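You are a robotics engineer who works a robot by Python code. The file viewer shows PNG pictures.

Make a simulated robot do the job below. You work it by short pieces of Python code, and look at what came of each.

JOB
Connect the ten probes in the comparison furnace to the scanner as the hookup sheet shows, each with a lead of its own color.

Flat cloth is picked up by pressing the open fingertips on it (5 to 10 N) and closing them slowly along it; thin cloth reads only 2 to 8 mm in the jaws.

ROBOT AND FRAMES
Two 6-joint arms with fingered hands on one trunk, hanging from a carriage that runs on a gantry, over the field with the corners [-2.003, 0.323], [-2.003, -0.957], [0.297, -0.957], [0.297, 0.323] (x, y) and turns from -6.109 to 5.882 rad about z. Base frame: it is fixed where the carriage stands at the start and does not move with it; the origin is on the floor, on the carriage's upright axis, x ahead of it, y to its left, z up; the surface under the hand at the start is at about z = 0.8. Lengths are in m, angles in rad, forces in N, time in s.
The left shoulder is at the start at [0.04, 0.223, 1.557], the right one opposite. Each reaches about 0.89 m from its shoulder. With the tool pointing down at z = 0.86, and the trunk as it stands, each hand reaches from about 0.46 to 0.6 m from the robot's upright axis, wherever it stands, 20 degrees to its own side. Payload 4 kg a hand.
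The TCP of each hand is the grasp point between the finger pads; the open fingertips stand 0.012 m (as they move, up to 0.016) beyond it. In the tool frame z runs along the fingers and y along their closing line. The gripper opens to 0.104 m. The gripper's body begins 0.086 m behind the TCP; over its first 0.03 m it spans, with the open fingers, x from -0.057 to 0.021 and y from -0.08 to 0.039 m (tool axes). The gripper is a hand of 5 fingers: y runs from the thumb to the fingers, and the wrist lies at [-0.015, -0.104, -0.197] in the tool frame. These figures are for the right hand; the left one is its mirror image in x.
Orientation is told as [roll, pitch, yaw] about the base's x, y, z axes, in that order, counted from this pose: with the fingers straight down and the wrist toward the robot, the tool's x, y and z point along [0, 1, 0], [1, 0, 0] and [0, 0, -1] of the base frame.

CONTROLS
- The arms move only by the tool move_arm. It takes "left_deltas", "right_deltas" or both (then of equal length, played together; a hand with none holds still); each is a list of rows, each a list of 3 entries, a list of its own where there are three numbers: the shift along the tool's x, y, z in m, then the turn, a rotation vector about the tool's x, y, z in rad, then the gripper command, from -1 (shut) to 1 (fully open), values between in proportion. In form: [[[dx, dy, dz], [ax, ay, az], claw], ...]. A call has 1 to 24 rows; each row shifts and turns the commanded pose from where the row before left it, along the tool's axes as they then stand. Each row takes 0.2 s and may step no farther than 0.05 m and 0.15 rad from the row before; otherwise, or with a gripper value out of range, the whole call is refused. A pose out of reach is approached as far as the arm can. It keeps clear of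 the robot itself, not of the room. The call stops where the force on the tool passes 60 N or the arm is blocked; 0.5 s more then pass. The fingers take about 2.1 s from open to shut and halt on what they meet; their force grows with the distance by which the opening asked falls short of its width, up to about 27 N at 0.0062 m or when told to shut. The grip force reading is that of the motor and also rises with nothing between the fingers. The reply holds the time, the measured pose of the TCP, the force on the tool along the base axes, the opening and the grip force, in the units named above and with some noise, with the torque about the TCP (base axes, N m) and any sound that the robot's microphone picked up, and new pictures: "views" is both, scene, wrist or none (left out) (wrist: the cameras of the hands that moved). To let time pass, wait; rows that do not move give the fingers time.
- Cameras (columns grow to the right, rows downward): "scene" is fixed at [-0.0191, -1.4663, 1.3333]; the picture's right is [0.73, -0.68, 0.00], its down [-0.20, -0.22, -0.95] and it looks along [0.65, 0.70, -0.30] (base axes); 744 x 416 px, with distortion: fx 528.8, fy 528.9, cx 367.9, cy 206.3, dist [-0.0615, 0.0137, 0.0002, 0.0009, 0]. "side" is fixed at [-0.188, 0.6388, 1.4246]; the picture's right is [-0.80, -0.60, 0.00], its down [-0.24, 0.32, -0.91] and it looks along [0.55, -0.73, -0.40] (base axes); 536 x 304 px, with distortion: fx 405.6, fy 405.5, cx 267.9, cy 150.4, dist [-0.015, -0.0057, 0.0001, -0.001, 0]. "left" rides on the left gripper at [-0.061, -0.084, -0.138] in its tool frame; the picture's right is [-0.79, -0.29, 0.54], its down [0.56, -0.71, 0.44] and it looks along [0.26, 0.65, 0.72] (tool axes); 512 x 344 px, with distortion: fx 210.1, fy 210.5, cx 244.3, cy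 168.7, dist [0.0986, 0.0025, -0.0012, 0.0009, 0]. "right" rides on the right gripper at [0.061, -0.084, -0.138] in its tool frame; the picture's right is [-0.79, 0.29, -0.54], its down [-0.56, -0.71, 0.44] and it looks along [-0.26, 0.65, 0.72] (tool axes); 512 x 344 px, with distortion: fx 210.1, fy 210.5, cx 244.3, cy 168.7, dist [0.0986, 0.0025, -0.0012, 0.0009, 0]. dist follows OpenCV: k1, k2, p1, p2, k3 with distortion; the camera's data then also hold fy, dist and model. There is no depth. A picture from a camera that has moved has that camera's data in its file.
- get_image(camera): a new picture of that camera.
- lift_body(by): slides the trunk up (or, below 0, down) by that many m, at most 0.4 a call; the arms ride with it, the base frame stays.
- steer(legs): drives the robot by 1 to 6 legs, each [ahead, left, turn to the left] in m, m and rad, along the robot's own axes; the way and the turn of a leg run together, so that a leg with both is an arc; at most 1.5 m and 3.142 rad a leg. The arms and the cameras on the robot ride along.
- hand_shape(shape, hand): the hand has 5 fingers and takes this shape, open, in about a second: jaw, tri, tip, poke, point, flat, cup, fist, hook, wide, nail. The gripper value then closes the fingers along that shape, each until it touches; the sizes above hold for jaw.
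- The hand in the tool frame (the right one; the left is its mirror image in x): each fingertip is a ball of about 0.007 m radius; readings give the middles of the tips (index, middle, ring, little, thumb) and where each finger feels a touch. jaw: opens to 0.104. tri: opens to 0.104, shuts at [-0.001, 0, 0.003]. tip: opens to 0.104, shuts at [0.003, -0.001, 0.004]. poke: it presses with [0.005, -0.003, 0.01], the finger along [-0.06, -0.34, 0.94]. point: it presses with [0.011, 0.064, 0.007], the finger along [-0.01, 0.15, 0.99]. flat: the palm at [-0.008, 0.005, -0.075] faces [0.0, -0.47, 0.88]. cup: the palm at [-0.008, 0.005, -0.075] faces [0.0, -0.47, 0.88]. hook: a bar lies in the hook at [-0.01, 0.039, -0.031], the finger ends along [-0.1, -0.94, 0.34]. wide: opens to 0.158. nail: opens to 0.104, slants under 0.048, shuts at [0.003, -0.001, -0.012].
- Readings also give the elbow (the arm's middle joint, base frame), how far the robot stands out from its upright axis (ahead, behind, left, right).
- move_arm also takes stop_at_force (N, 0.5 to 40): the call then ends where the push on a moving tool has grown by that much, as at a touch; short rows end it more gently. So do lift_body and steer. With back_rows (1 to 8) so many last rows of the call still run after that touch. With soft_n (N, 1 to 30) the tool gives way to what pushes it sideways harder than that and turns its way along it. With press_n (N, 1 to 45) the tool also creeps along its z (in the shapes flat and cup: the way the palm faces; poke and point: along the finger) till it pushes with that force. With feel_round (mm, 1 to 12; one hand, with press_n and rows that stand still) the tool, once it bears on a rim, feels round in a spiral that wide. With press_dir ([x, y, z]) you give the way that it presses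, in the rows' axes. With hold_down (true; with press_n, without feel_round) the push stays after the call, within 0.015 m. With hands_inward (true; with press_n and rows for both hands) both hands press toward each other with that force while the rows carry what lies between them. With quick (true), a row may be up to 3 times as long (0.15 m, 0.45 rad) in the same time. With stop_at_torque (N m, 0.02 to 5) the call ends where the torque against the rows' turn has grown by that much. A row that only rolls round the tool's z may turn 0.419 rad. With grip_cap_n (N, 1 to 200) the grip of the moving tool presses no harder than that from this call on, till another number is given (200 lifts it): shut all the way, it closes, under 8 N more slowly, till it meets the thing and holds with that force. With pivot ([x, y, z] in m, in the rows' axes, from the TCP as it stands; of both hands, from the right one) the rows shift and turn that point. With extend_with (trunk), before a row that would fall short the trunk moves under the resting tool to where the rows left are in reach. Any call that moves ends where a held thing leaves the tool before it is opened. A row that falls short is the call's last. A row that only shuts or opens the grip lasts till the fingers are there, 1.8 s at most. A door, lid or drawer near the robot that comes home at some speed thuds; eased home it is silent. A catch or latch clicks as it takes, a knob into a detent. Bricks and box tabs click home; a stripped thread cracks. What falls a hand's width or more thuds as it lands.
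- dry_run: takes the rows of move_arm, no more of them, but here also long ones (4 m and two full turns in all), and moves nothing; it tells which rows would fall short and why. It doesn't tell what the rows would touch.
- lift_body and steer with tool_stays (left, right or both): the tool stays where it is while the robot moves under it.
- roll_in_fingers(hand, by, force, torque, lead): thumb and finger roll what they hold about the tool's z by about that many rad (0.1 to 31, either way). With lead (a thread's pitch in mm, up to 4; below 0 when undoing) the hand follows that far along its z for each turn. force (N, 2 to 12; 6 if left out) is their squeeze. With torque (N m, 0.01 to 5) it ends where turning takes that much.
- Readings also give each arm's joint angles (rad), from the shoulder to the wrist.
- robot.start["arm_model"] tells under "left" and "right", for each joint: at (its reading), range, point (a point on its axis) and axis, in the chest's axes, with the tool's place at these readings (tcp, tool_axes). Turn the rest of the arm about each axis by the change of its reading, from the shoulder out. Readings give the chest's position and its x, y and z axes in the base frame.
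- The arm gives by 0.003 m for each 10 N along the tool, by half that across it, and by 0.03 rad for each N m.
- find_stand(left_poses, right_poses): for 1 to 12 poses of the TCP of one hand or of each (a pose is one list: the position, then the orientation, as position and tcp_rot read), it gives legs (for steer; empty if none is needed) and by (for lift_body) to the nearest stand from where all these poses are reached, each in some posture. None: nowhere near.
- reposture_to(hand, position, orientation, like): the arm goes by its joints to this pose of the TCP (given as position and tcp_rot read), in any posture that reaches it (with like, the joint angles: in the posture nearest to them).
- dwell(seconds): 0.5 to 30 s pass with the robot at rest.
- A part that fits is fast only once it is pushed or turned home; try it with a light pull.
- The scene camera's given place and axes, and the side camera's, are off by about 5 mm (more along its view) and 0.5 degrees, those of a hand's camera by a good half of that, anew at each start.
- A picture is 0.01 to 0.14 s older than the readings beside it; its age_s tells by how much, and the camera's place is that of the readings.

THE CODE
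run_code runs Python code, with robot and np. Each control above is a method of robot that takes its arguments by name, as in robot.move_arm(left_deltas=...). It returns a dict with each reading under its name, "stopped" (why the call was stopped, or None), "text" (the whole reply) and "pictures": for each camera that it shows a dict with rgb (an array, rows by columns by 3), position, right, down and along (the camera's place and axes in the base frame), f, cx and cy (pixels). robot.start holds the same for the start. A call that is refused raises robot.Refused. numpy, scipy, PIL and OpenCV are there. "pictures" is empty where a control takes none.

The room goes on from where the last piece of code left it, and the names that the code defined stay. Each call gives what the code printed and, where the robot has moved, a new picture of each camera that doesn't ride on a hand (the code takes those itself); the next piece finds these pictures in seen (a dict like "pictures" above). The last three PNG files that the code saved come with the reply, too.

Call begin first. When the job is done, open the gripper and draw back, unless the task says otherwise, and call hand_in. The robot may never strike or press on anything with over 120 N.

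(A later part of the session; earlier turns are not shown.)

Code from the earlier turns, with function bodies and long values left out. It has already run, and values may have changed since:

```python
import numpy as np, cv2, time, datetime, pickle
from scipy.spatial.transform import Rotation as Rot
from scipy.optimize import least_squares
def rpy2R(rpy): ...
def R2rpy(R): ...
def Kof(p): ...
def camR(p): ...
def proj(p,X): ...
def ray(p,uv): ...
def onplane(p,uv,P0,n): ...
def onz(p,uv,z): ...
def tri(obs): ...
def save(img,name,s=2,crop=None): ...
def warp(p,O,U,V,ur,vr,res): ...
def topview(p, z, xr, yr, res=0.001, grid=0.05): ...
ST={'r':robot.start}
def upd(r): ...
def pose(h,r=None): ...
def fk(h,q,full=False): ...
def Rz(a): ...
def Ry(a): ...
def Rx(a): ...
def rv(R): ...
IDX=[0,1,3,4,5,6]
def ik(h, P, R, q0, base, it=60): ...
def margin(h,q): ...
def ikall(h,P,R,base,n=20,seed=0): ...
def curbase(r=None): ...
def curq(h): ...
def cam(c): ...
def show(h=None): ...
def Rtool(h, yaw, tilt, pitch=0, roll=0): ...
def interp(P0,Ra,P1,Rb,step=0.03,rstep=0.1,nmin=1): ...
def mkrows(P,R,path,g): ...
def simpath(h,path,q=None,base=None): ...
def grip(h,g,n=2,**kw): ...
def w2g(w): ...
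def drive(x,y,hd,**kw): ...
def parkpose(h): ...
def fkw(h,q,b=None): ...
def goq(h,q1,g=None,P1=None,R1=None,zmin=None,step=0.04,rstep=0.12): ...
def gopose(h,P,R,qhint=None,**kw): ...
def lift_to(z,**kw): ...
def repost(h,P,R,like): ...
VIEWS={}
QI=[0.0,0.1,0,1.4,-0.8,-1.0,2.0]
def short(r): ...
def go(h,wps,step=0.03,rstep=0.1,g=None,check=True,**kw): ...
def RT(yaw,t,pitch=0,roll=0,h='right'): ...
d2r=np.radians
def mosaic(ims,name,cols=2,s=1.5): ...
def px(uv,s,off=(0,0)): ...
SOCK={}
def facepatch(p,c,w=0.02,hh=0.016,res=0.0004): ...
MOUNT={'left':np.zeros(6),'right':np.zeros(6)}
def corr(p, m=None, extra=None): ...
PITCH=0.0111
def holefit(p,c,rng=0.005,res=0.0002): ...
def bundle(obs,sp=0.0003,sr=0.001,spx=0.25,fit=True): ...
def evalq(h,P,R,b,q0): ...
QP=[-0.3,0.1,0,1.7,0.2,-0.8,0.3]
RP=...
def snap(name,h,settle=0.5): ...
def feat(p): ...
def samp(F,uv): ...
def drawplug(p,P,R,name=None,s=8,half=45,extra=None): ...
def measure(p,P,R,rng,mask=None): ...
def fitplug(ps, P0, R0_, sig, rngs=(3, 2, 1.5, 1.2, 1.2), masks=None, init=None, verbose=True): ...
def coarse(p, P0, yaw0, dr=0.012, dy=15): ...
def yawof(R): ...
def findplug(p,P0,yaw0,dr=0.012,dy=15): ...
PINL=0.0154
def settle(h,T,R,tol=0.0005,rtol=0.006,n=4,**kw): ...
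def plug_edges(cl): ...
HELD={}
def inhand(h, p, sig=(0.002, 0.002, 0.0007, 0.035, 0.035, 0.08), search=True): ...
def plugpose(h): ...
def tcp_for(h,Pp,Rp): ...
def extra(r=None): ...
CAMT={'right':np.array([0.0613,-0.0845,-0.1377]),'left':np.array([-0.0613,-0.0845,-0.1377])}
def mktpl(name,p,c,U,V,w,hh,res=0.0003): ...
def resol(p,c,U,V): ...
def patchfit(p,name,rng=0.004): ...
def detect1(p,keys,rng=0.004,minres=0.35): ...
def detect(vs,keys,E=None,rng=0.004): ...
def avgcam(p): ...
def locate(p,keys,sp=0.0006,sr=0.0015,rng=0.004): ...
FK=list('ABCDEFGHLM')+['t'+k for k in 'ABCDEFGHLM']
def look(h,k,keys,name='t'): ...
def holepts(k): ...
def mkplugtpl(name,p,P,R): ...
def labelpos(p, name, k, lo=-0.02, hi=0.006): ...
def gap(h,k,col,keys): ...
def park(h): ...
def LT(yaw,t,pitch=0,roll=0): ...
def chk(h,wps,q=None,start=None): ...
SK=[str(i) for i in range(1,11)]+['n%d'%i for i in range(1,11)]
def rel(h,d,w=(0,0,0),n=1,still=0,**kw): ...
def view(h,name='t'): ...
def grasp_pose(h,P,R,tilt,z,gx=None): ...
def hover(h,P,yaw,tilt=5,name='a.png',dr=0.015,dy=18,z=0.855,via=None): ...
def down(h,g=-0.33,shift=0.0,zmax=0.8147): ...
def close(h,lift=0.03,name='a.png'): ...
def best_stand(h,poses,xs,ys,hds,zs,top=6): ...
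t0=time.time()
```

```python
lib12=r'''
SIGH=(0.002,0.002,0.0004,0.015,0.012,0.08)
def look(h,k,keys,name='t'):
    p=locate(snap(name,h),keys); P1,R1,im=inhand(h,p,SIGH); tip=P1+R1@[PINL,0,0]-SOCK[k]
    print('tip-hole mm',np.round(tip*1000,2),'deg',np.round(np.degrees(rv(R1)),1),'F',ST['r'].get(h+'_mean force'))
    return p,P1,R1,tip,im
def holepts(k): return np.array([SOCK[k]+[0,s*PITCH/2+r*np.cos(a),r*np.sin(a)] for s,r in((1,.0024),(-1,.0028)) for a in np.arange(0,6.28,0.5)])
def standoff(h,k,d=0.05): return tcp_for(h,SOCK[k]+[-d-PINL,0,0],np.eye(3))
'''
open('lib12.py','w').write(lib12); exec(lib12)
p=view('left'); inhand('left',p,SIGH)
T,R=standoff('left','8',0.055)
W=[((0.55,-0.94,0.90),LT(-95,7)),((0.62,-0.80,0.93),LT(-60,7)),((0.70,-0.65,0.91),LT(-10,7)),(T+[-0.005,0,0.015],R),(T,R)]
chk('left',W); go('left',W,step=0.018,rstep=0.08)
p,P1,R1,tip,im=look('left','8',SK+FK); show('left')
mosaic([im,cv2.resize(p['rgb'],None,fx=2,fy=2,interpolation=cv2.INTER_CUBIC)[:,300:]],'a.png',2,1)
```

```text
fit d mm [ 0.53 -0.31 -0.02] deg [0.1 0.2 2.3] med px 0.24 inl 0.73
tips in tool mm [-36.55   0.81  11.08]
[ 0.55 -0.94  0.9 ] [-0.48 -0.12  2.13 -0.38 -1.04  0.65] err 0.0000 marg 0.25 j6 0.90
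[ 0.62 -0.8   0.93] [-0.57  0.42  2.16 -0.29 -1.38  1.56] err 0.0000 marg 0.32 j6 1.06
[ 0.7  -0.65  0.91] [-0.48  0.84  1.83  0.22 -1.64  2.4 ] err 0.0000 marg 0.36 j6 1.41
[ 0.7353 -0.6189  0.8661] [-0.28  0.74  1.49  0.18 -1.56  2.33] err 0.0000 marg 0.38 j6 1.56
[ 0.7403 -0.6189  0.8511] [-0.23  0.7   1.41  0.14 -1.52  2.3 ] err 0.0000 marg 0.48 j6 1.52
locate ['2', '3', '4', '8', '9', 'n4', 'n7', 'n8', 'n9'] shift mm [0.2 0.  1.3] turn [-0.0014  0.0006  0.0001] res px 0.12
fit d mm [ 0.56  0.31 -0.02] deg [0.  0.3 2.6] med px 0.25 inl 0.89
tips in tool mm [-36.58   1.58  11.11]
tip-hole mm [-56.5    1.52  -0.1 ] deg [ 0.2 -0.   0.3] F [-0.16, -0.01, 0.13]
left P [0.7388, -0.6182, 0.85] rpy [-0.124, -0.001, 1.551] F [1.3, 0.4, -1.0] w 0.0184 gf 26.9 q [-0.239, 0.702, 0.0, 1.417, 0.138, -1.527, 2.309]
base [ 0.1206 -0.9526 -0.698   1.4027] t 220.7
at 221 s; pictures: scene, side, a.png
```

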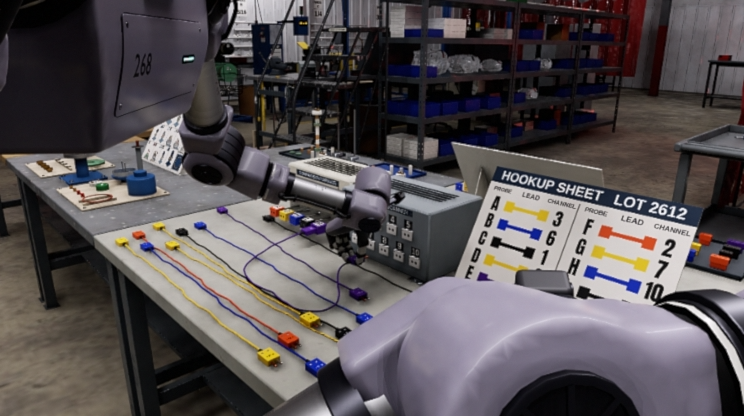

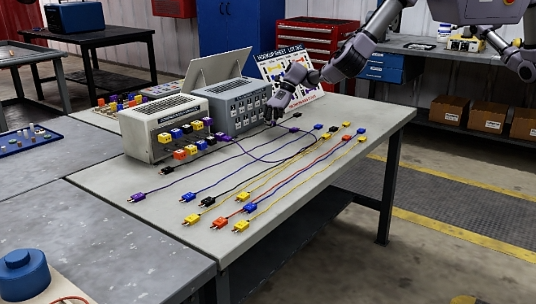

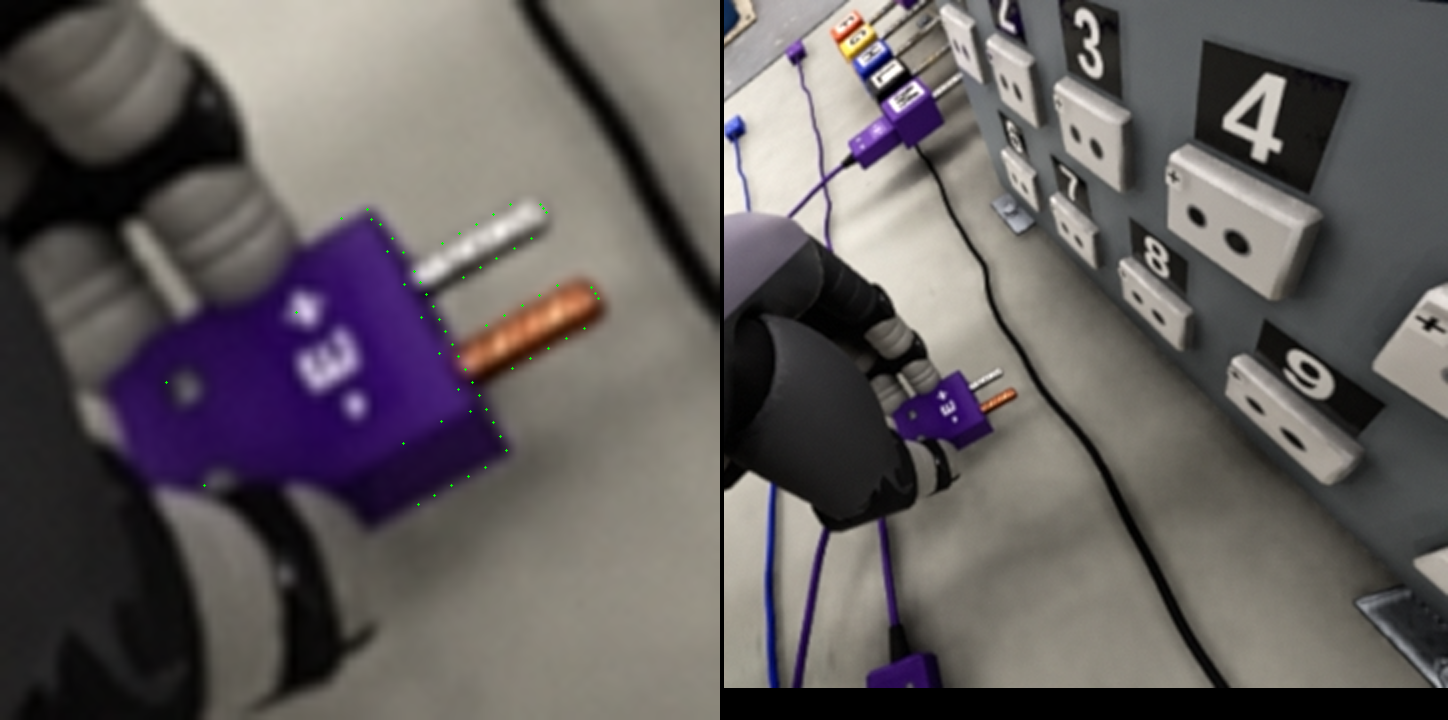

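```python
rel('left',np.array([-0.028,0,0])-tip,n=4,still=1)
p,P1,R1,tip,im=look('left','8',SK+FK); a=p
rel('left',np.array([-0.012,0,0])-tip,n=4,stop_at_force=4)
p,P1,R1,tip,im=look('left','8',SK+FK); b=p
mosaic([a,b],'a.png',2,1.5); show('left'); print(p['position'])
```

```text
locate ['4', '5', 'n4', 'n9'] shift mm [ 0.1  0.5 -0. ] turn [0.001  0.0006 0.0003] res px 0.13
fit d mm [ 0.55  0.45 -0.02] deg [0.  0.1 2.2] med px 0.28 inl 0.72
tips in tool mm [-36.6    1.48  11.  ]
tip-hole mm [-26.98  -2.02   0.2 ] deg [ 0.1 -0.2 -0.1] F [0.03, -0.04, -0.03]
locate: NO landmarks
fit d mm [ 0.44 -0.33 -0.02] deg [-0.   0.2  2.1] med px 0.24 inl 0.76
tips in tool mm [-36.46   0.64  11.04]
tip-hole mm [-14.31   1.06  -0.47] deg [ 0.1 -0.1 -0.2] F [0.25, 0.27, -0.22]
left P [0.7815, -0.6176, 0.8515] rpy [-0.124, -0.001, 1.551] F [0.1, 0.8, 0.2] w 0.0184 gf 27.0 q [-0.061, 0.677, 0.0, 1.211, 0.093, -1.471, 2.199]
base [ 0.1206 -0.9526 -0.698   1.4027] t 224.3
[ 0.8221 -0.7035  0.9945]
at 224 s; pictures: scene, side, a.png
```

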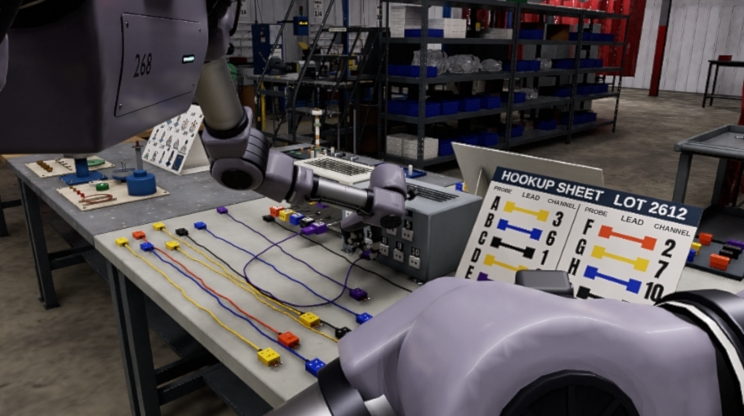

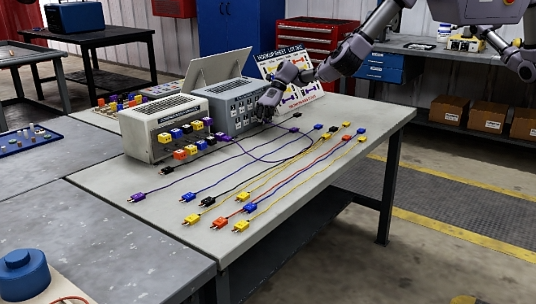

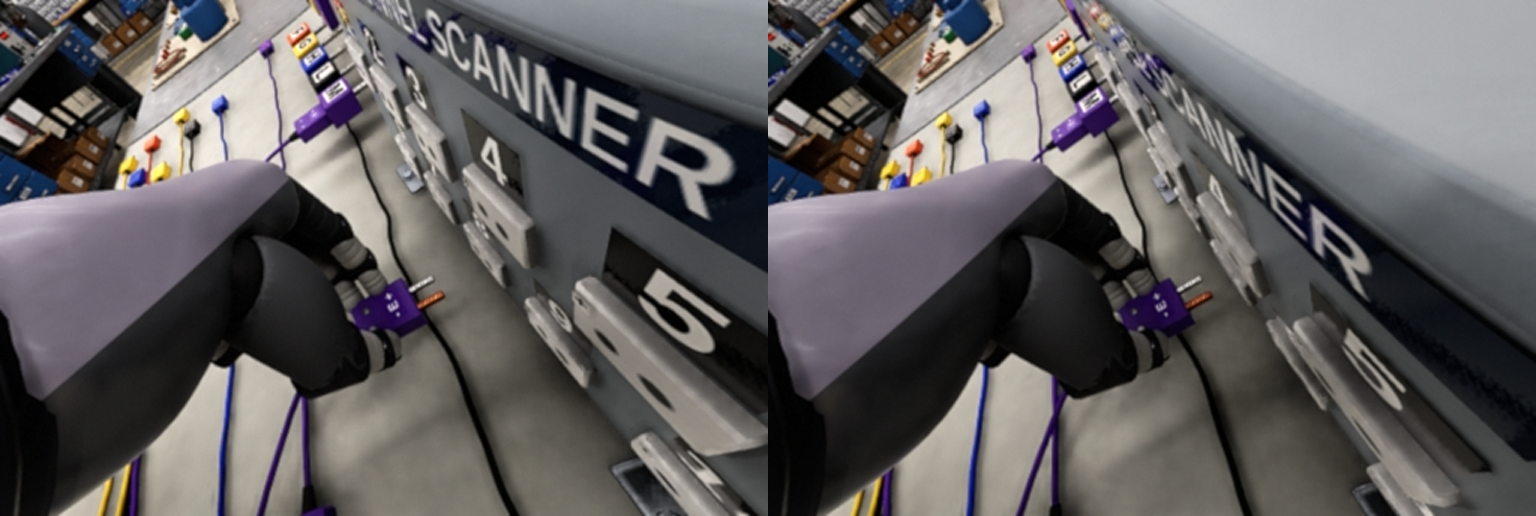

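```python
CAMR={}
for h in ('left','right'):
    L=[v for v in VIEWS.values() if v['cam']==h and 'tips' in v]
    CAMR[h]=Rot.from_matrix([v['tcp'][1].T@camR(v).T for v in L]).mean().as_matrix(); print(h,len(L),CAMR[h].T)
    print(np.std([rv(CAMR[h].T@v['tcp'][1].T@camR(v).T) for v in L],0))
lib13=r'''
def avgcam(p):
    if p.get('avg'): return p
    h=p['cam']; q=dict(p); P,R=p['tcp']; q['position']=(np.array(p['position'])+P+R@CAMT[h])/2
    Rc=camR(p).T; Rc=Rc@Rot.from_rotvec(0.5*rv(Rc.T@R@CAMR[h])).as_matrix(); q['right'],q['down'],q['along']=Rc.T; q['avg']=True
    return q
def tcp_of(q,h):
    m=MOUNT[h]; Rc=camR(q).T@Rot.from_rotvec(m[3:]).as_matrix().T; R=Rc@CAMR[h].T
    return q['position']-Rc@m[:3]-R@CAMT[h],R
def view(h,name='t'):
    p=avgcam(snap(name,h)); VIEWS[name]=p; q=corr(p); q['tcp']=tcp_of(q,h); return q
def locate(p,keys,sp=0.0005,sr=0.001,rng=0.004,minres=0.3):
    h=p['cam']; q=corr(avgcam(p)); ob=detect1(q,keys,rng,minres); x=np.zeros(6); q['cam']=None
    if ob:
        X=np.array([SOCK[o[0]] for o in ob]); uv=np.array([o[1] for o in ob])
        f=lambda x: np.r_[((proj(corr(q,x),X)-uv)/0.15).ravel(),x[:3]/sp,x[3:]/sr]
        s=least_squares(f,x,x_scale=0.001,loss='soft_l1',f_scale=1.5); x=s.x
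        print('locate',[o[0] for o in ob],'shift',np.round(camR(q).T@x[:3]*1000,1),'res',np.round(np.abs(s.fun[:2*len(ob)]).max()*0.15,2))
    else: print('locate: NO landmarks')
    q=corr(q,x); q['tcp']=tcp_of(q,h); q['n']=len(ob)
    return q
def tipnow(h,k):
    # from the readings alone, with the last in-hand estimate
    p=view(h); P,R=p['tcp']; HP,HR=HELD[h]['est']; tip=P+R@(HP+HR@[PINL,0,0])-SOCK[k]
    print('  tip(read) mm',np.round(tip*1000,1),'F',ST['r'][h+'_mean force'],'T',ST['r'][h+'_ft_torque'],'w',ST['r'][h+'_grip_width']); return p,tip
'''
open('lib13.py','w').write(lib13); exec(lib13)
for q in (a,b):
    q=dict(q); q['tcp']=tcp_of(q,'left'); inhand('left',q,SIGH)
p,tip=tipnow('left','8')
rel('left',[0.010,-0.0005,0],n=5,stop_at_force=4); p,tip=tipnow('left','8'); save(p,'a.png')
```

```text
left 18 [[-0.7888 -0.2885  0.5427]
 [ 0.5581 -0.7062  0.4358]
 [ 0.2575  0.6466  0.718 ]]
[0.0013 0.0009 0.0013]
right 5 [[-0.7889  0.289  -0.5422]
 [-0.5582 -0.706   0.4358]
 [-0.2569  0.6465  0.7183]]
[0.0011 0.0012 0.0008]
fit d mm [ 0.55  0.04 -0.03] deg [0.  0.1 2.2] med px 0.27 inl 0.72
tips in tool mm [-36.59   1.06  11.  ]
fit d mm [ 0.59 -0.38 -0.03] deg [-0.   0.2  1.9] med px 0.24 inl 0.79
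tips in tool mm [-36.62   0.5   11.06]
  tip(read) mm [-14.2   1.   -0.4] F [-0.1, -0.23, -0.58] T [-0.02, -0.01, 0.02] w 0.0184
  tip(read) mm [-3.   0.6  0.1] F [-0.13, 0.58, -0.17] T [0.04, -0.01, -0.01] w 0.0183
at 227 s; pictures: scene, side, a.png
```

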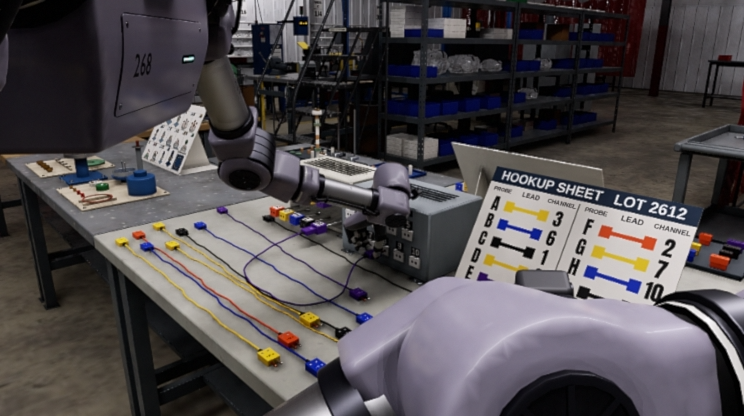

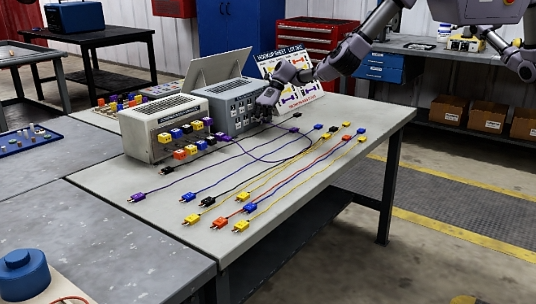

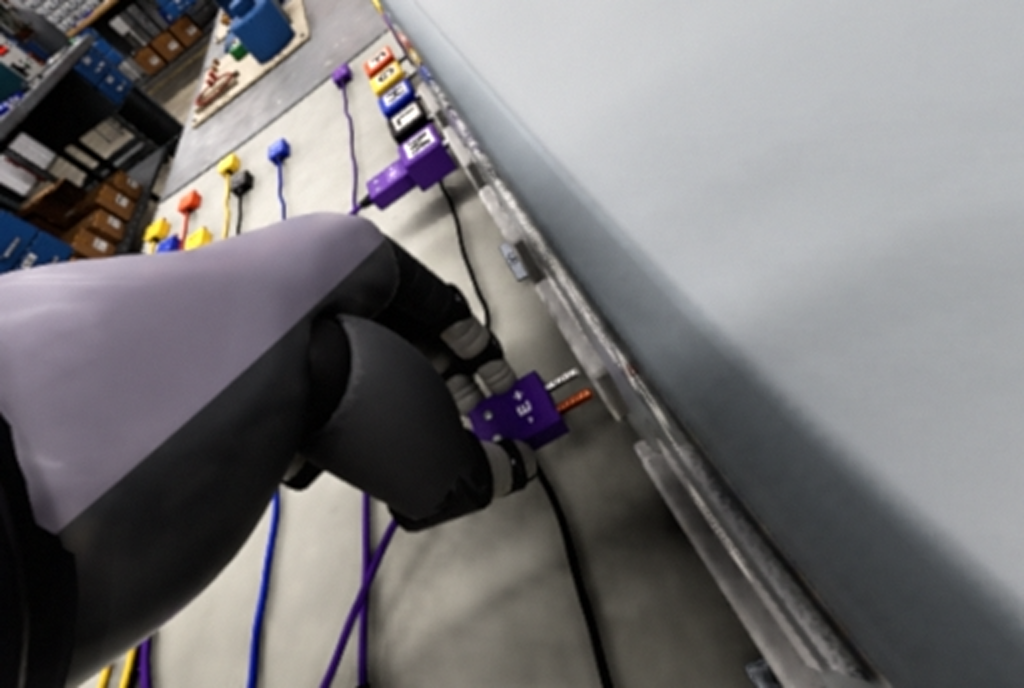

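```python
rel('left',[0.0015,-0.0006,0],n=2); p,tip=tipnow('left','8')
rel('left',[0.008,0,0],n=8,stop_at_force=4); p,tip=tipnow('left','8'); extra(); save(p,'a.png')
```

```text
tip(read) mm [-2.1 -0.3 -0.8] F [0.09, 0.33, -0.42] T [0.05, 0.04, 0.02] w 0.0179
  tip(read) mm [ 5.8  0.7 -0.8] F [-3.38, -0.16, 0.0] T [-0.01, 0.04, -0.01] w 0.0179
  > left_mean force : [-3.38, -0.16, 0.0]
  > left_touch : [[-0.0063, 0.0127, 0.0035], [0.01, 0.0133, 0.0036], None, None, [0.0012, -0.0131, 0.0026]]
  > right_mean force : [0.12, -0.04, 0.02]
at 230 s; pictures: scene, side, a.png
```

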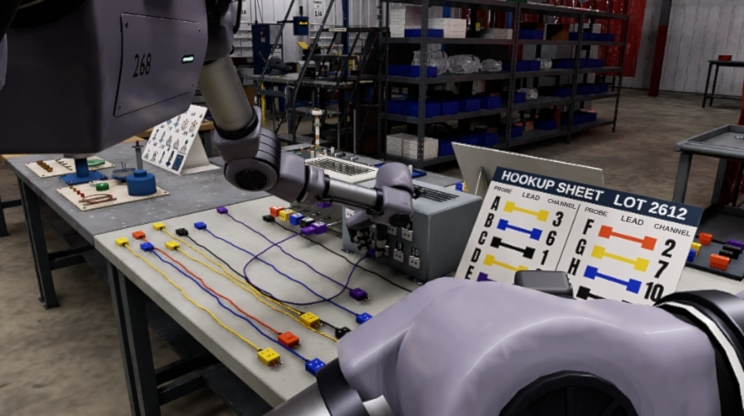

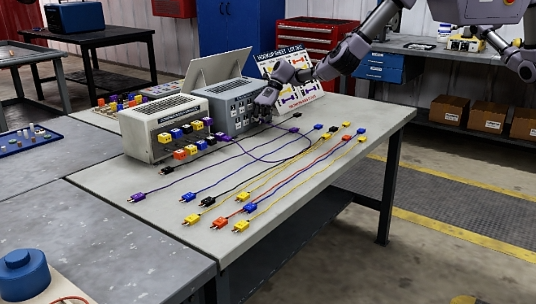

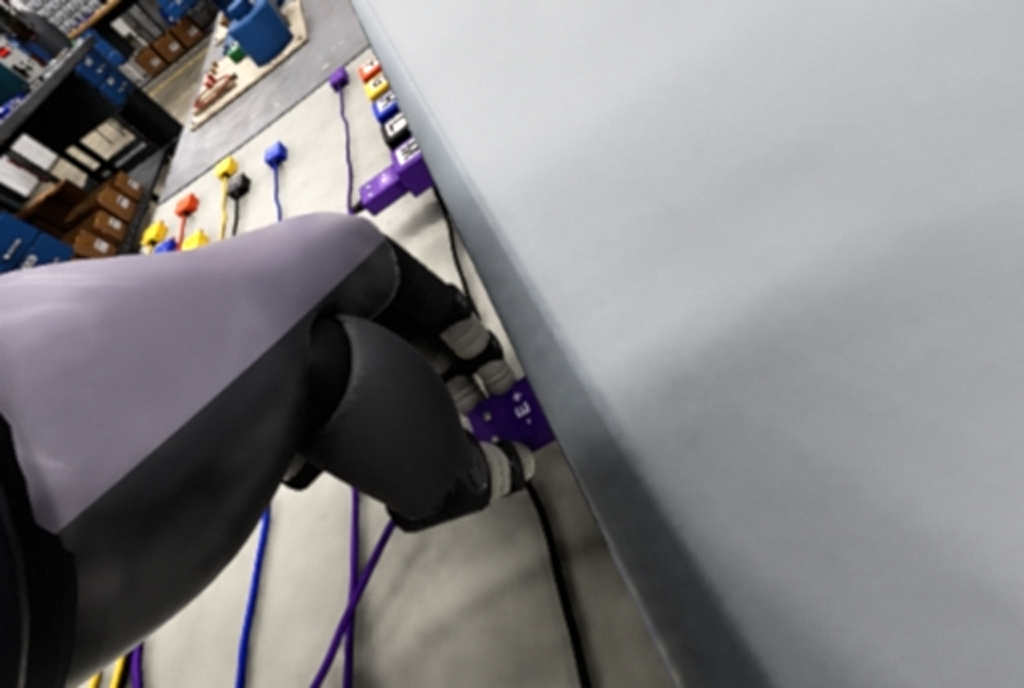

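```python
lib14=r'''
def tipread(h,k):
    P,R=pose(h); HP,HR=HELD[h]['est']; return P+R@(HP+HR@[PINL,0,0])-SOCK[k]
def pushhome(h,k,fmax=19,nmax=12):
    F=np.array(ST['r'].get(h+'_mean force',[0,0,0])); xs=[]
    for i in range(nmax):
        lat=np.clip(np.where(np.abs(F[1:])>0.8,F[1:]*0.00028,0),-0.0015,0.0015)
        dx=0.003 if -F[0]<10 else 0.0022
        if np.abs(F[1:]).max()>4.5: dx=0.0005
        r=rel(h,[dx,lat[0],lat[1]+(0.0003 if dx>0.001 else 0)],n=2,still=3)
        F=np.array(r[h+'_mean force']); tip=tipread(h,k); xs.append(tip[0])
        print('  push tip',np.round(tip*1000,1),'F',F,'T',r[h+'_ft_torque'],'w',r[h+'_grip_width'],[ (kk,v) for kk,v in r.items() if 'sound' in kk or 'heard' in kk])
        if r['stopped']: break
        if -F[0]>fmax and np.abs(F[1:]).max()<4.5: break
        if -F[0]>fmax+5: break
    return tip,F
def ease(h):
    for i in range(5):
        F=np.array(ST['r'][h+'_mean force'])
        if -F[0]<5: break
        rel(h,np.r_[np.clip(F[0]*0.00025,-0.004,0),np.clip(F[1:]*0.0002,-0.001,0.001)],n=2,still=3)
    print('  eased F',ST['r'][h+'_mean force'])
'''
open('lib14.py','w').write(lib14); exec(lib14)
tip,F=pushhome('left','8')
p=view('left'); sc1=cam('scene'); sd1=cam('side')
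mosaic([sc1['rgb'][150:290,300:460],sd1['rgb'][50:160,190:330],p['rgb'][120:260,170:330]],'a.png',3,3.3)
```

```text
push tip [ 8.6 -0.5  2. ] F [-4.15  0.27  0.12] T [0.08, 0.04, 0.01] w 0.0177 []
  push tip [10.2  0.1 -0.6] F [-7.35  0.03  1.28] T [0.03, 0.0, -0.01] w 0.0178 []
  push tip [11.1  1.   0.1] F [-9.54 -0.06  0.75] T [0.02, 0.04, 0.0] w 0.0177 []
  push tip [13.7  1.1  0.7] F [-9.76  0.6   0.81] T [0.05, 0.07, 0.03] w 0.0178 []
  push tip [15.7 -0.9 -0.7] F [-11.58  -0.26   2.09] T [0.04, 0.05, -0.02] w 0.0182 [('heard', 'snap')]
  push tip [16.  -0.9 -0.6] F [-14.48  -0.48   1.7 ] T [0.0, 0.05, -0.03] w 0.0181 []
  push tip [16.5  1.8  1.1] F [-16.55   0.02   0.81] T [-0.02, 0.05, 0.02] w 0.0181 []
  push tip [17.3  0.5  0.8] F [-18.12   0.35   0.27] T [0.0, 0.06, 0.21] w 0.018 []
  push tip [17.4  0.6  1.2] F [-19.62  -0.25   2.33] T [0.01, 0.02, 0.21] w 0.018 []
at 240 s; pictures: scene, side, a.png
```

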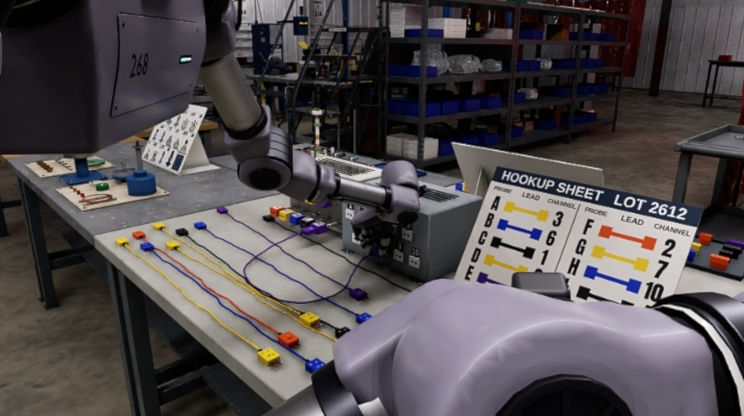

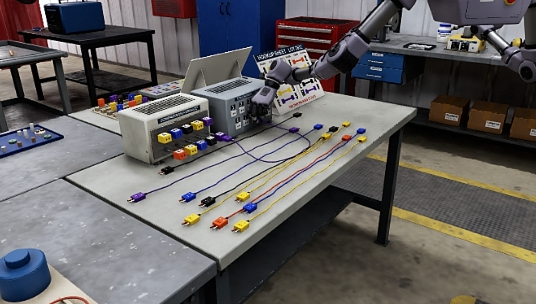

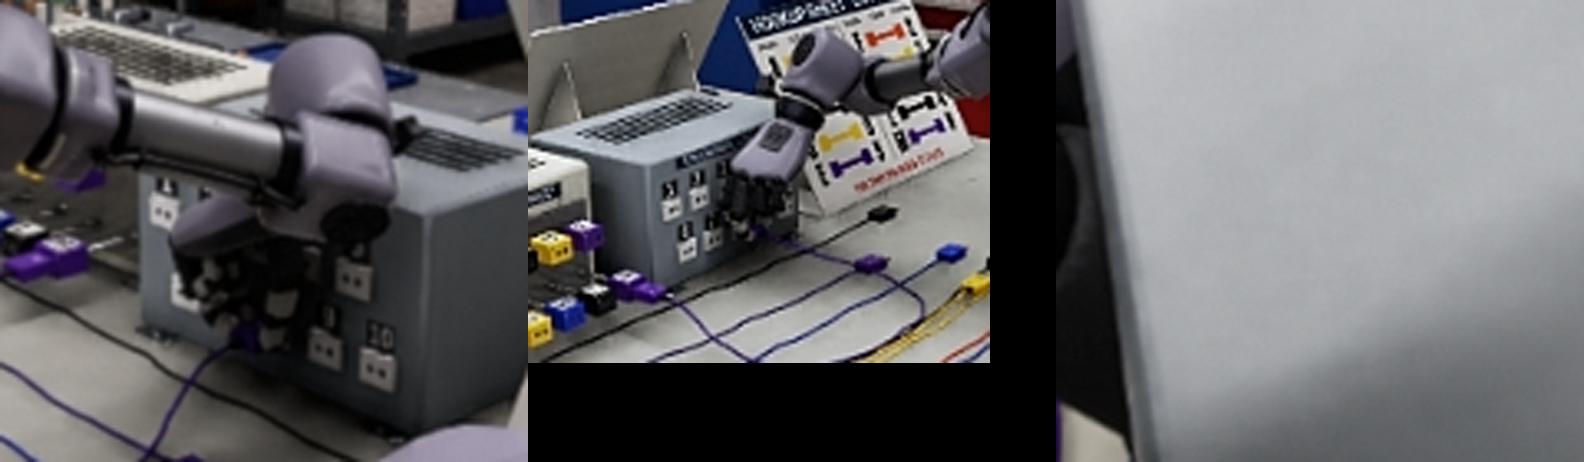

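```python
lib15=r'''
def heard(r): return r.get('heard')
def release(h,k,keys,name='a.png',tpl='cur'):
    ease(h); grip(h,-0.33,3); 
    if heard(ST['r']): print('heard on release',heard(ST['r']))
    rel(h,[-0.006,0,0.004],n=2,stop_at_force=6); rel(h,[-0.01,0,0.018],n=3,stop_at_force=6)
    P,R=pose(h); go(h,(np.array([SOCK[k][0]-0.095,P[1],SOCK[k][2]+0.04]),R),step=0.015)
    p=locate(snap('rel'+k,h),keys); g=labelpos(p,tpl,k); print('AFTER RELEASE',k,'gap %.1f side %.1f sc %.2f'%(g[0]*1000,g[1]*1000,g[2]))
    a=drawplug(p,SOCK[k],np.eye(3),s=7,half=50); b=cv2.resize(p['rgb'],None,fx=2,fy=2,interpolation=cv2.INTER_CUBIC)
    mosaic([a,b[:,(0 if h=='right' else 300):(724 if h=='right' else 1024)]],name,2,1)
'''
open('lib15.py','w').write(lib15); exec(lib15)
release('left','8',SK+FK); show('left')
```

```text
eased F [-4.57, 0.94, -3.02]
locate ['2', '3', '4', 'n2', 'n3', 'n4', 'n7', 'n8', 'n9'] shift [-1.   0.1  0.3] res 0.07
AFTER RELEASE 8 gap 0.0 side 0.2 sc 0.96
left P [0.7414, -0.6183, 0.8838] rpy [-0.12, 0.005, 1.554] F [-0.1, -0.3, 0.3] w 0.0364 gf 0.1 q [-0.298, 0.794, 0.0, 1.541, 0.241, -1.599, 2.356]
base [ 0.1206 -0.9526 -0.698   1.4034] t 250.2
at 250 s; pictures: scene, side, a.png
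```

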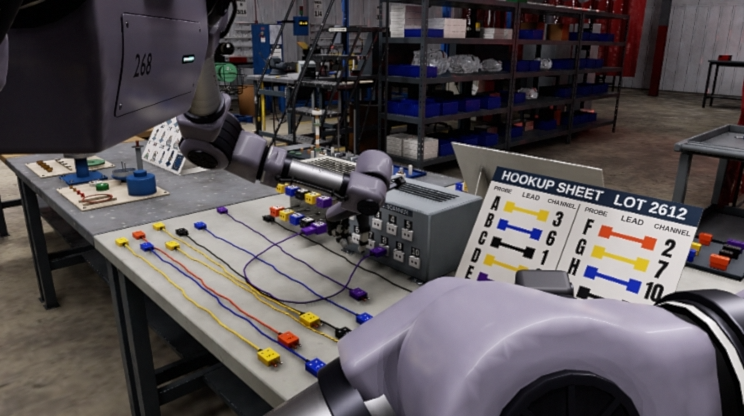

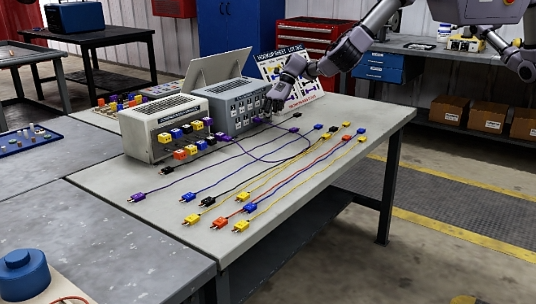

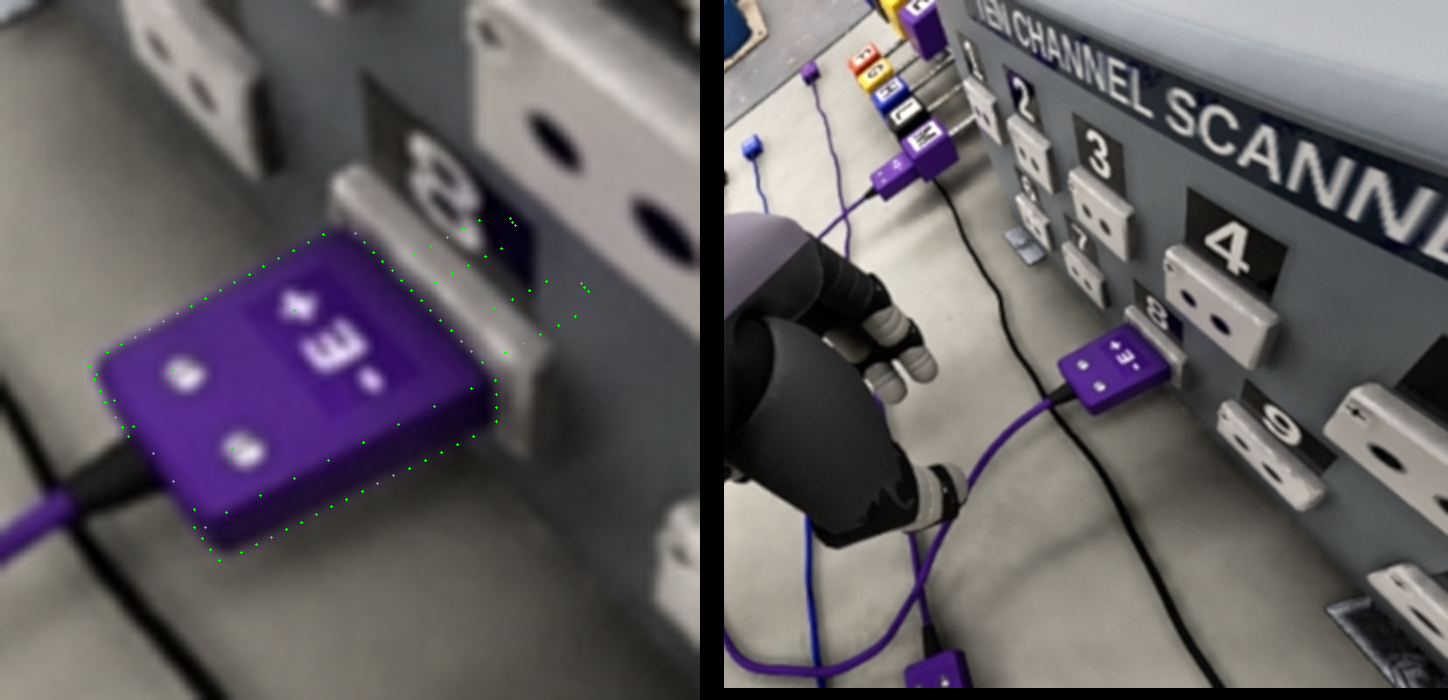

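```python
lib16=r'''
def carry(h,k,vias,tilt=None):
    T,R=standoff(h,k,0.055)
    W=list(vias)+[(T+[-0.01,0,0.025],R),(T,R)]
    r=go(h,W,step=0.018,rstep=0.08)
    if r['stopped']: raise Exception('stopped in carry')
def align(h,k,keys,name='a.png'):
    p,P1,R1,tip,im=look(h,k,keys); ims=[im,cv2.resize(p['rgb'],None,fx=2,fy=2,interpolation=cv2.INTER_CUBIC)[:,(0 if h=='right' else 300):(724 if h=='right' else 1024)]]
    mosaic(ims,name,2,1)
    if p['n']<2 or np.abs(tip[1:]).max()>0.008 or np.abs(rv(R1)).max()>0.09: raise Exception('check the stand-off')
    w=-rv(R1); w=np.where(np.abs(w)>0.01,w,0); P,R=p['tcp']; arm=P1+R1@[PINL,0,0]-P
    rel(h,np.array([-0.03,0,0])-tip-np.cross(w,arm),w,n=4,still=1)
    e1=HELD[h]['est']; p,P1,R1,tip,im=look(h,k,keys); e2=HELD[h]['est']
    HELD[h]['est']=((e1[0]+e2[0])/2,Rot.from_matrix([e1[1],e2[1]]).mean().as_matrix())
    return tip
def enter(h,k,keys,tip,vis):
    r=rel(h,np.array([-0.005,0,0])-tip,n=6,stop_at_force=5)
    if r['stopped']: raise Exception('touch on the approach')
    def meas():
        if vis:
            p=locate(snap('t',h),keys); P,R=p['tcp']; HP,HR=HELD[h]['est']; t=P+R@(HP+HR@[PINL,0,0])-SOCK[k]; print('  tip(seen)',np.round(t*1000,1),'F',ST['r'][h+'_mean force']); return t
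        return tipnow(h,k)[1]
    for i in range(3):
        tip=meas()
        if np.hypot(tip[1],tip[2])<0.0007: break
        rel(h,np.r_[0.0007,-0.8*tip[1:]],n=2)
    else: tip=meas()
    r=rel(h,[0.0065-tip[0],0,0],n=10,stop_at_force=4.5); tip=meas()
    if tip[0]<0.0033: raise Exception('not entered')
    return tip
def pushhome(h,k,fmax=21,nmax=12):
    F=np.array(ST['r'].get(h+'_mean force',[0,0,0])); snapped=0
    for i in range(nmax):
        lat=np.clip(np.where(np.abs(F[1:])>0.8,F[1:]*0.00028,0),-0.0015,0.0015)
        dx=0.003 if -F[0]<10 else 0.0022
        if np.abs(F[1:]).max()>4.5: dx=0.0005
        r=rel(h,[dx,lat[0],lat[1]+(0.0003 if dx>0.001 else 0)],n=2,still=3)
        F=np.array(r[h+'_mean force']); tip=tipread(h,k)
        print('  push',np.round(tip*1000,1),'F',np.round(F,1),r.get('heard',''))
        if snapped: break
        if r.get('heard'): snapped=1
        if r['stopped'] or -F[0]>fmax: break
    if not snapped: raise Exception('no snap')
    return tip,F
def insert(h,k,keys,vis=False):
    tip=align(h,k,keys,'b.png'); enter(h,k,keys,tip,vis); pushhome(h,k); release(h,k,keys,'c.png')
'''
open('lib16.py','w').write(lib16); exec(lib16)
b=curbase()
for p_ in RP:
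    for z in (0.812,0.90):
        q,e,m,ez=evalq('left',(p_[0],p_[1],z),LT(-90,7),b,QP); print(p_,z,np.round(q[IDX],2),'e %.3f m %.2f'%(e,m))
for k in ['1','6','5','10']:
    q,e,m,ez=evalq('left',SOCK[k]+[-0.01,0,0.007],LT(0,7),b,QI); print(k,np.round(q[IDX],2),'e %.3f m %.2f'%(e,m))
```

```text
(0.78, -0.865) 0.812 [-0.06  0.4   1.36  0.02 -0.76  0.87] e 0.000 m 0.81
(0.78, -0.865) 0.9 [-0.13  0.53  1.68  0.12 -1.01  0.92] e 0.000 m 0.83
(0.685, -0.7) 0.812 [-0.64  0.72  1.55 -0.06 -0.44  1.36] e 0.000 m 0.51
(0.685, -0.7) 0.9 [-1.15  1.37  1.74 -0.51 -0.51  2.53] e 0.016 m 0.00
(0.618, -0.79) 0.812 [-0.62  0.44  1.76 -0.22 -0.66  1.23] e 0.000 m 0.54
(0.618, -0.79) 0.9 [-0.78  0.69  2.07 -0.16 -0.86  1.42] e 0.000 m 0.37
(0.545, -0.975) 0.812 [-0.4  -0.19  1.74 -0.61 -0.79  0.92] e 0.000 m 0.21
(0.545, -0.975) 0.9 [-0.41 -0.29  2.06 -0.55 -1.03  0.68] e 0.000 m 0.11
(0.553, -0.81) 0.812 [-0.7   0.27  1.85 -0.38 -0.67  1.21] e 0.000 m 0.45
(0.553, -0.81) 0.9 [-0.83  0.41  2.17 -0.29 -0.9   1.25] e 0.000 m 0.32
(0.538, -0.715) 0.812 [-0.94  0.54  1.75 -0.59 -0.46  1.73] e 0.000 m 0.21
(0.538, -0.715) 0.9 [-1.15  1.31  2.11 -0.77 -0.94  2.65] e 0.216 m 0.00
(0.535, -0.89) 0.812 [-0.58 -0.01  1.85 -0.48 -0.75  1.  ] e 0.000 m 0.40
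(0.535, -0.89) 0.9 [-0.62 -0.02  2.18 -0.39 -1.    0.84] e 0.000 m 0.34
(0.463, -0.745) 0.812 [-1.    0.3   1.83 -0.76 -0.46  1.66] e 0.000 m 0.15
(0.463, -0.745) 0.9 [-1.15  0.47  2.16 -0.66 -0.65  1.69] e 0.032 m 0.00
(0.447, -0.85) 0.812 [-0.83 -0.09  1.9  -0.66 -0.56  1.13] e 0.000 m 0.31
(0.447, -0.85) 0.9 [-0.92 -0.18  2.26 -0.48 -0.76  0.82] e 0.000 m 0.22
(0.405, -0.77) 0.812 [-1.05  0.11  1.84 -0.95 -0.4   1.66] e 0.000 m 0.10
(0.405, -0.77) 0.9 [-1.15  0.1   2.2  -0.7  -0.54  1.36] e 0.039 m 0.00
1 [-0.12  0.95  1.06  0.39 -1.32  2.09] e 0.000 m 0.69
6 [ 0.1   0.77  0.79  0.16 -1.2   2.03] e 0.000 m 0.75
5 [ 0.18  0.6   1.22 -0.02 -1.68  2.11] e 0.000 m 0.32
10 [ 0.28  0.48  0.96 -0.16 -1.51  2.14] e 0.000 m 0.50
at 250 s; pictures: none, as the robot has not moved
```

```python
poses=[((p_[0],p_[1],z),LT(-90,7),QP) for p_ in [(0.405,-0.77),(0.447,-0.85),(0.535,-0.89),(0.538,-0.715),(0.78,-0.865)] for z in (0.812,0.885)]+[(SOCK[k]+[-0.015,0,0.007],LT(0,7),QI) for k in ['6','10']]
best_stand('left',poses,[0.08,0.12,0.16],[-0.953],[-0.3,-0.4,-0.5,-0.6],[1.32,1.36,1.40,1.44])
```

```text
(np.float64(0.046863933810191716), (0.12, -0.953, -0.6, 1.4), array([0.16, 0.05, 0.26, 0.18, 0.33, 0.29, 0.25, 0.12, 0.53, 0.72, 0.12, 0.22]))
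(np.float64(0.038607481661363685), (0.12, -0.953, -0.5, 1.36), array([0.18, 0.1 , 0.15, 0.04, 0.22, 0.15, 0.37, 0.18, 0.58, 0.66, 0.19, 0.24]))
(np.float64(0.03007423674594567), (0.16, -0.953, -0.6, 1.44), array([0.03, 0.03, 0.15, 0.12, 0.27, 0.21, 0.12, 0.16, 0.42, 0.66, 0.17, 0.26]))
(np.float64(0.014940360663377783), (0.16, -0.953, -0.5, 1.44), array([0.01, 0.1 , 0.16, 0.07, 0.21, 0.14, 0.17, 0.29, 0.42, 0.59, 0.07, 0.16]))
(np.float64(-0.0025238792954692113), (0.12, -0.953, -0.5, 1.4), array([ 0.2 ,  0.14,  0.2 ,  0.11,  0.25,  0.19,  0.32,  0.3 ,  0.46,  0.64, -0.  ]))
(np.float64(-0.0675867378737898), (0.16, -0.953, -0.4, 1.44), array([ 0.06,  0.18,  0.14,  0.01,  0.15,  0.06,  0.24,  0.42,  0.38,  0.48, -0.07]))
at 250 s; pictures: none, as the robot has not moved
```

```python
lib17=r'''
QP=[-0.3,0.1,0,1.7,0.2,-0.8,0.3]; QI=[0.0,0.1,0,1.4,-0.8,-1.0,2.0]
def stand_margin(h,poses,b):
    ms=[]
    for P,R,q0 in poses:
        q,e=ik(h,P,R,q0,b,50); m=min(margin(h,q),(q[3]-0.6)*0.7,-q[5]-0.25) if e<1e-3 else -1; ms.append(m)
        if m<0: break
    return min(ms)
def choose(h,P,yaw,k,tilt):
    Rp=Rtool(h,d2r(yaw),d2r(tilt)); poses=[((P[0],P[1],0.812),Rp,QP),((P[0],P[1],0.885),Rp,QP)]
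    if k: poses+=[(SOCK[k]+[-0.013,0,0.007],Rtool(h,0,d2r(tilt)),QI),(SOCK[k]+[-0.10,0,0.04],Rtool(h,0,d2r(tilt)),QI)]
    cur=curbase(); m0=stand_margin(h,poses,cur)
    if h=='left': G=[(x,-0.953,hd,z) for x in(0.08,0.12,0.16,0.2,0.24) for hd in(-0.1,-0.25,-0.4,-0.55,-0.7) for z in (1.36,1.40,1.44)]
    else: G=[(x,y,hd,z) for x in(0.12,0.16,0.2,0.24,0.27) for y in (0.05,0.15,0.25,0.31) for hd in(0,0.2) for z in (1.38,1.42)]
    out=sorted([(stand_margin(h,poses,b),b) for b in G],key=lambda o:-o[0]); print('now %.2f best'%m0,out[0])
    return None if m0>min(0.2,out[0][0]-0.05) else out[0][1]
def restand(h,b):
    if b is None: return
    c=curbase()
    if b[3]>c[3]: lift_to(b[3],tool_stays=h)
    drive(b[0],b[1],b[2],tool_stays=h)
    lift_to(b[3],tool_stays=h); print('stand',curbase(),pose(h)[0])
'''
open('lib17.py','w').write(lib17); exec(lib17)
NL=((0.64,-0.74,0.95),LT(-40,7))
go('left',[((0.72,-0.63,0.93),None),NL])
Pp,Rp=hover('left',(0.447,-0.868),-90,tilt=7); show('left')
```

```text
fit d mm [ 0.48 -0.81 -0.  ] deg [0.  0.  0.4] med px 0.28 inl 0.80
plug [ 0.4513 -0.8685  0.8063] yaw -89.6 score 0.70
left P [0.4462, -0.8331, 0.8564] rpy [-0.127, 0.004, -0.001] F [0.0, -0.9, 0.7] w 0.0488 gf 0.1 q [-0.927, -0.058, 0.0, 2.091, -0.548, -0.635, 1.045]
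base [ 0.1206 -0.9526 -0.698   1.4034] t 255.5
at 256 s; pictures: scene, side, a.png
```

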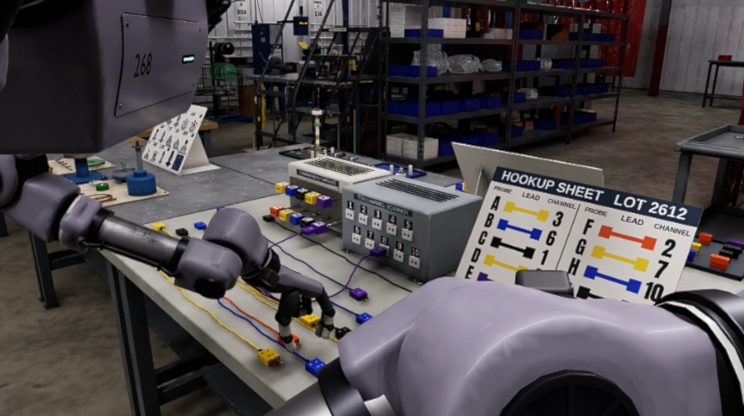

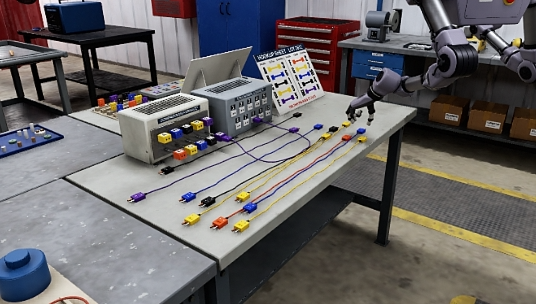

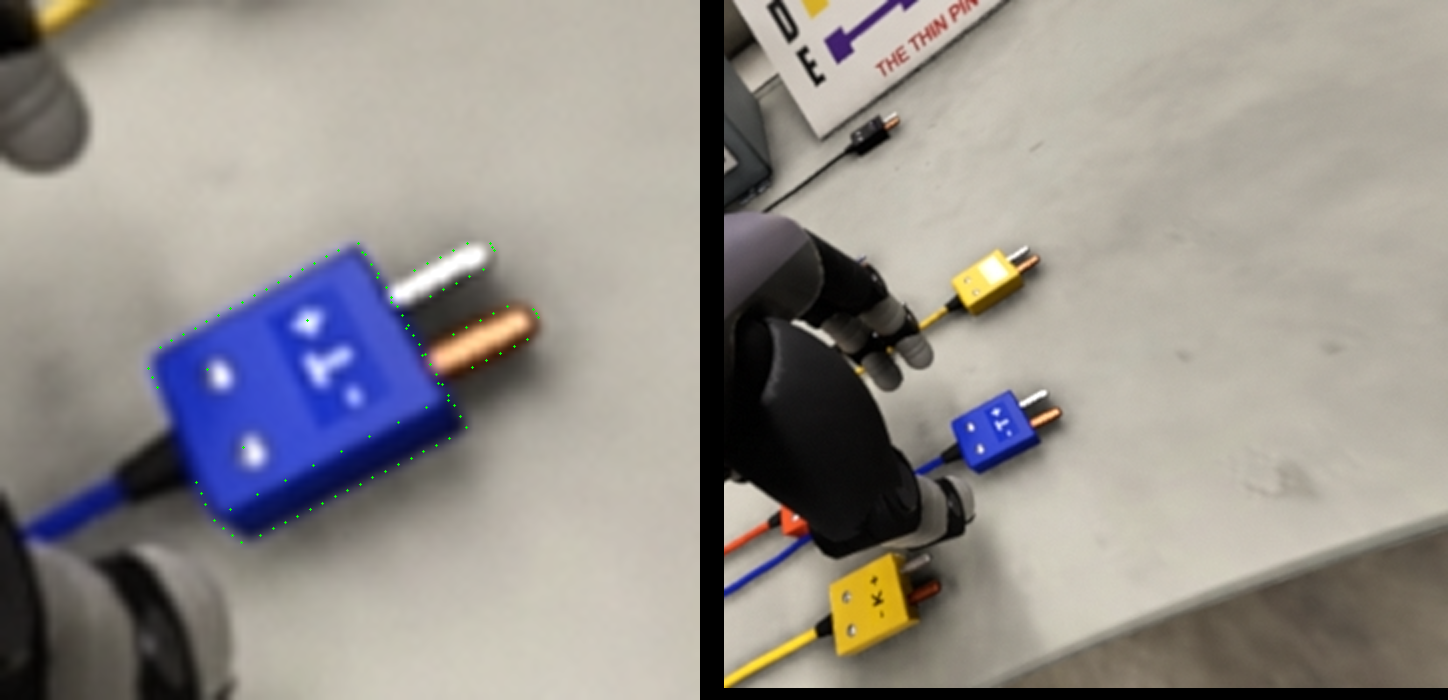

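```python
down('left'); close('left')
T,R=standoff('left','6',0.055)
V=[((0.47,-0.82,0.91),LT(-85,7)),((0.57,-0.71,0.97),LT(-40,7)),((0.69,-0.56,0.95),LT(-8,7))]
chk('left',V+[(T,R)])
```

```text
fit d mm [-0.25 -0.13 -0.  ] deg [-0.   0.  -1.6] med px 0.40 inl 0.60
plug [ 0.4506 -0.8682  0.8063] yaw -88.2 score 0.54
STOPPED: stopped in row 8 (left hand): the force on the tool changed by as much as was asked; the commanded pose now lies on the row's line, as far along as the tool got
down z 0.8138 F [-0.07, -0.1, 2.28] touch [None, [0.0137, 0.0222, 0.012], None, None, None]
fit d mm [-0.07 -0.75 -0.  ] deg [ 0.  -0.   1.6] med px 0.23 inl 0.71
plug [ 0.4514 -0.8671  0.8063] yaw -89.6 score 0.60
plug in tool [-17.7   0.2   9.7]
closed w 0.0168 gf 26.4 z 0.8135 F [-0.1, -0.14, 0.94] touch [[-0.007, 0.0119, 0.004], [0.0102, 0.0134, 0.0042], None, None, [-0.0002, -0.0132, 0.0035]]
fit d mm [-0.48 -0.38 -0.  ] deg [ 0.   0.1 -0.9] med px 0.22 inl 0.67
tips in tool mm [-32.43  -0.92  11.43]
fit d mm [ 0.34  0.41 -0.11] deg [0.2 1.  0.6] med px 0.33 inl 0.70
tips in tool mm [-32.7   -0.15  12.13]
F [-0.01, -0.17, -0.42] w 0.0168
[ 0.47 -0.82  0.91] [-0.94  0.01  2.28 -0.49 -0.85  1.08] err 0.0000 marg 0.21 j6 0.69
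[ 0.57 -0.71  0.97] [-1.02  0.92  2.38 -0.1  -1.56  2.39] err 0.0001 marg 0.13 j6 0.89
[ 0.69 -0.56  0.95] [-1.06  1.51  1.98  0.75 -1.24  2.95] err 0.0983 marg 0.00 j6 1.24
[ 0.7438 -0.5196  0.852 ] [-1.15  1.79  1.63  0.79 -0.83  3.  ] err 0.2711 marg 0.00 j6 0.83
at 265 s; pictures: scene, side, a.png
```

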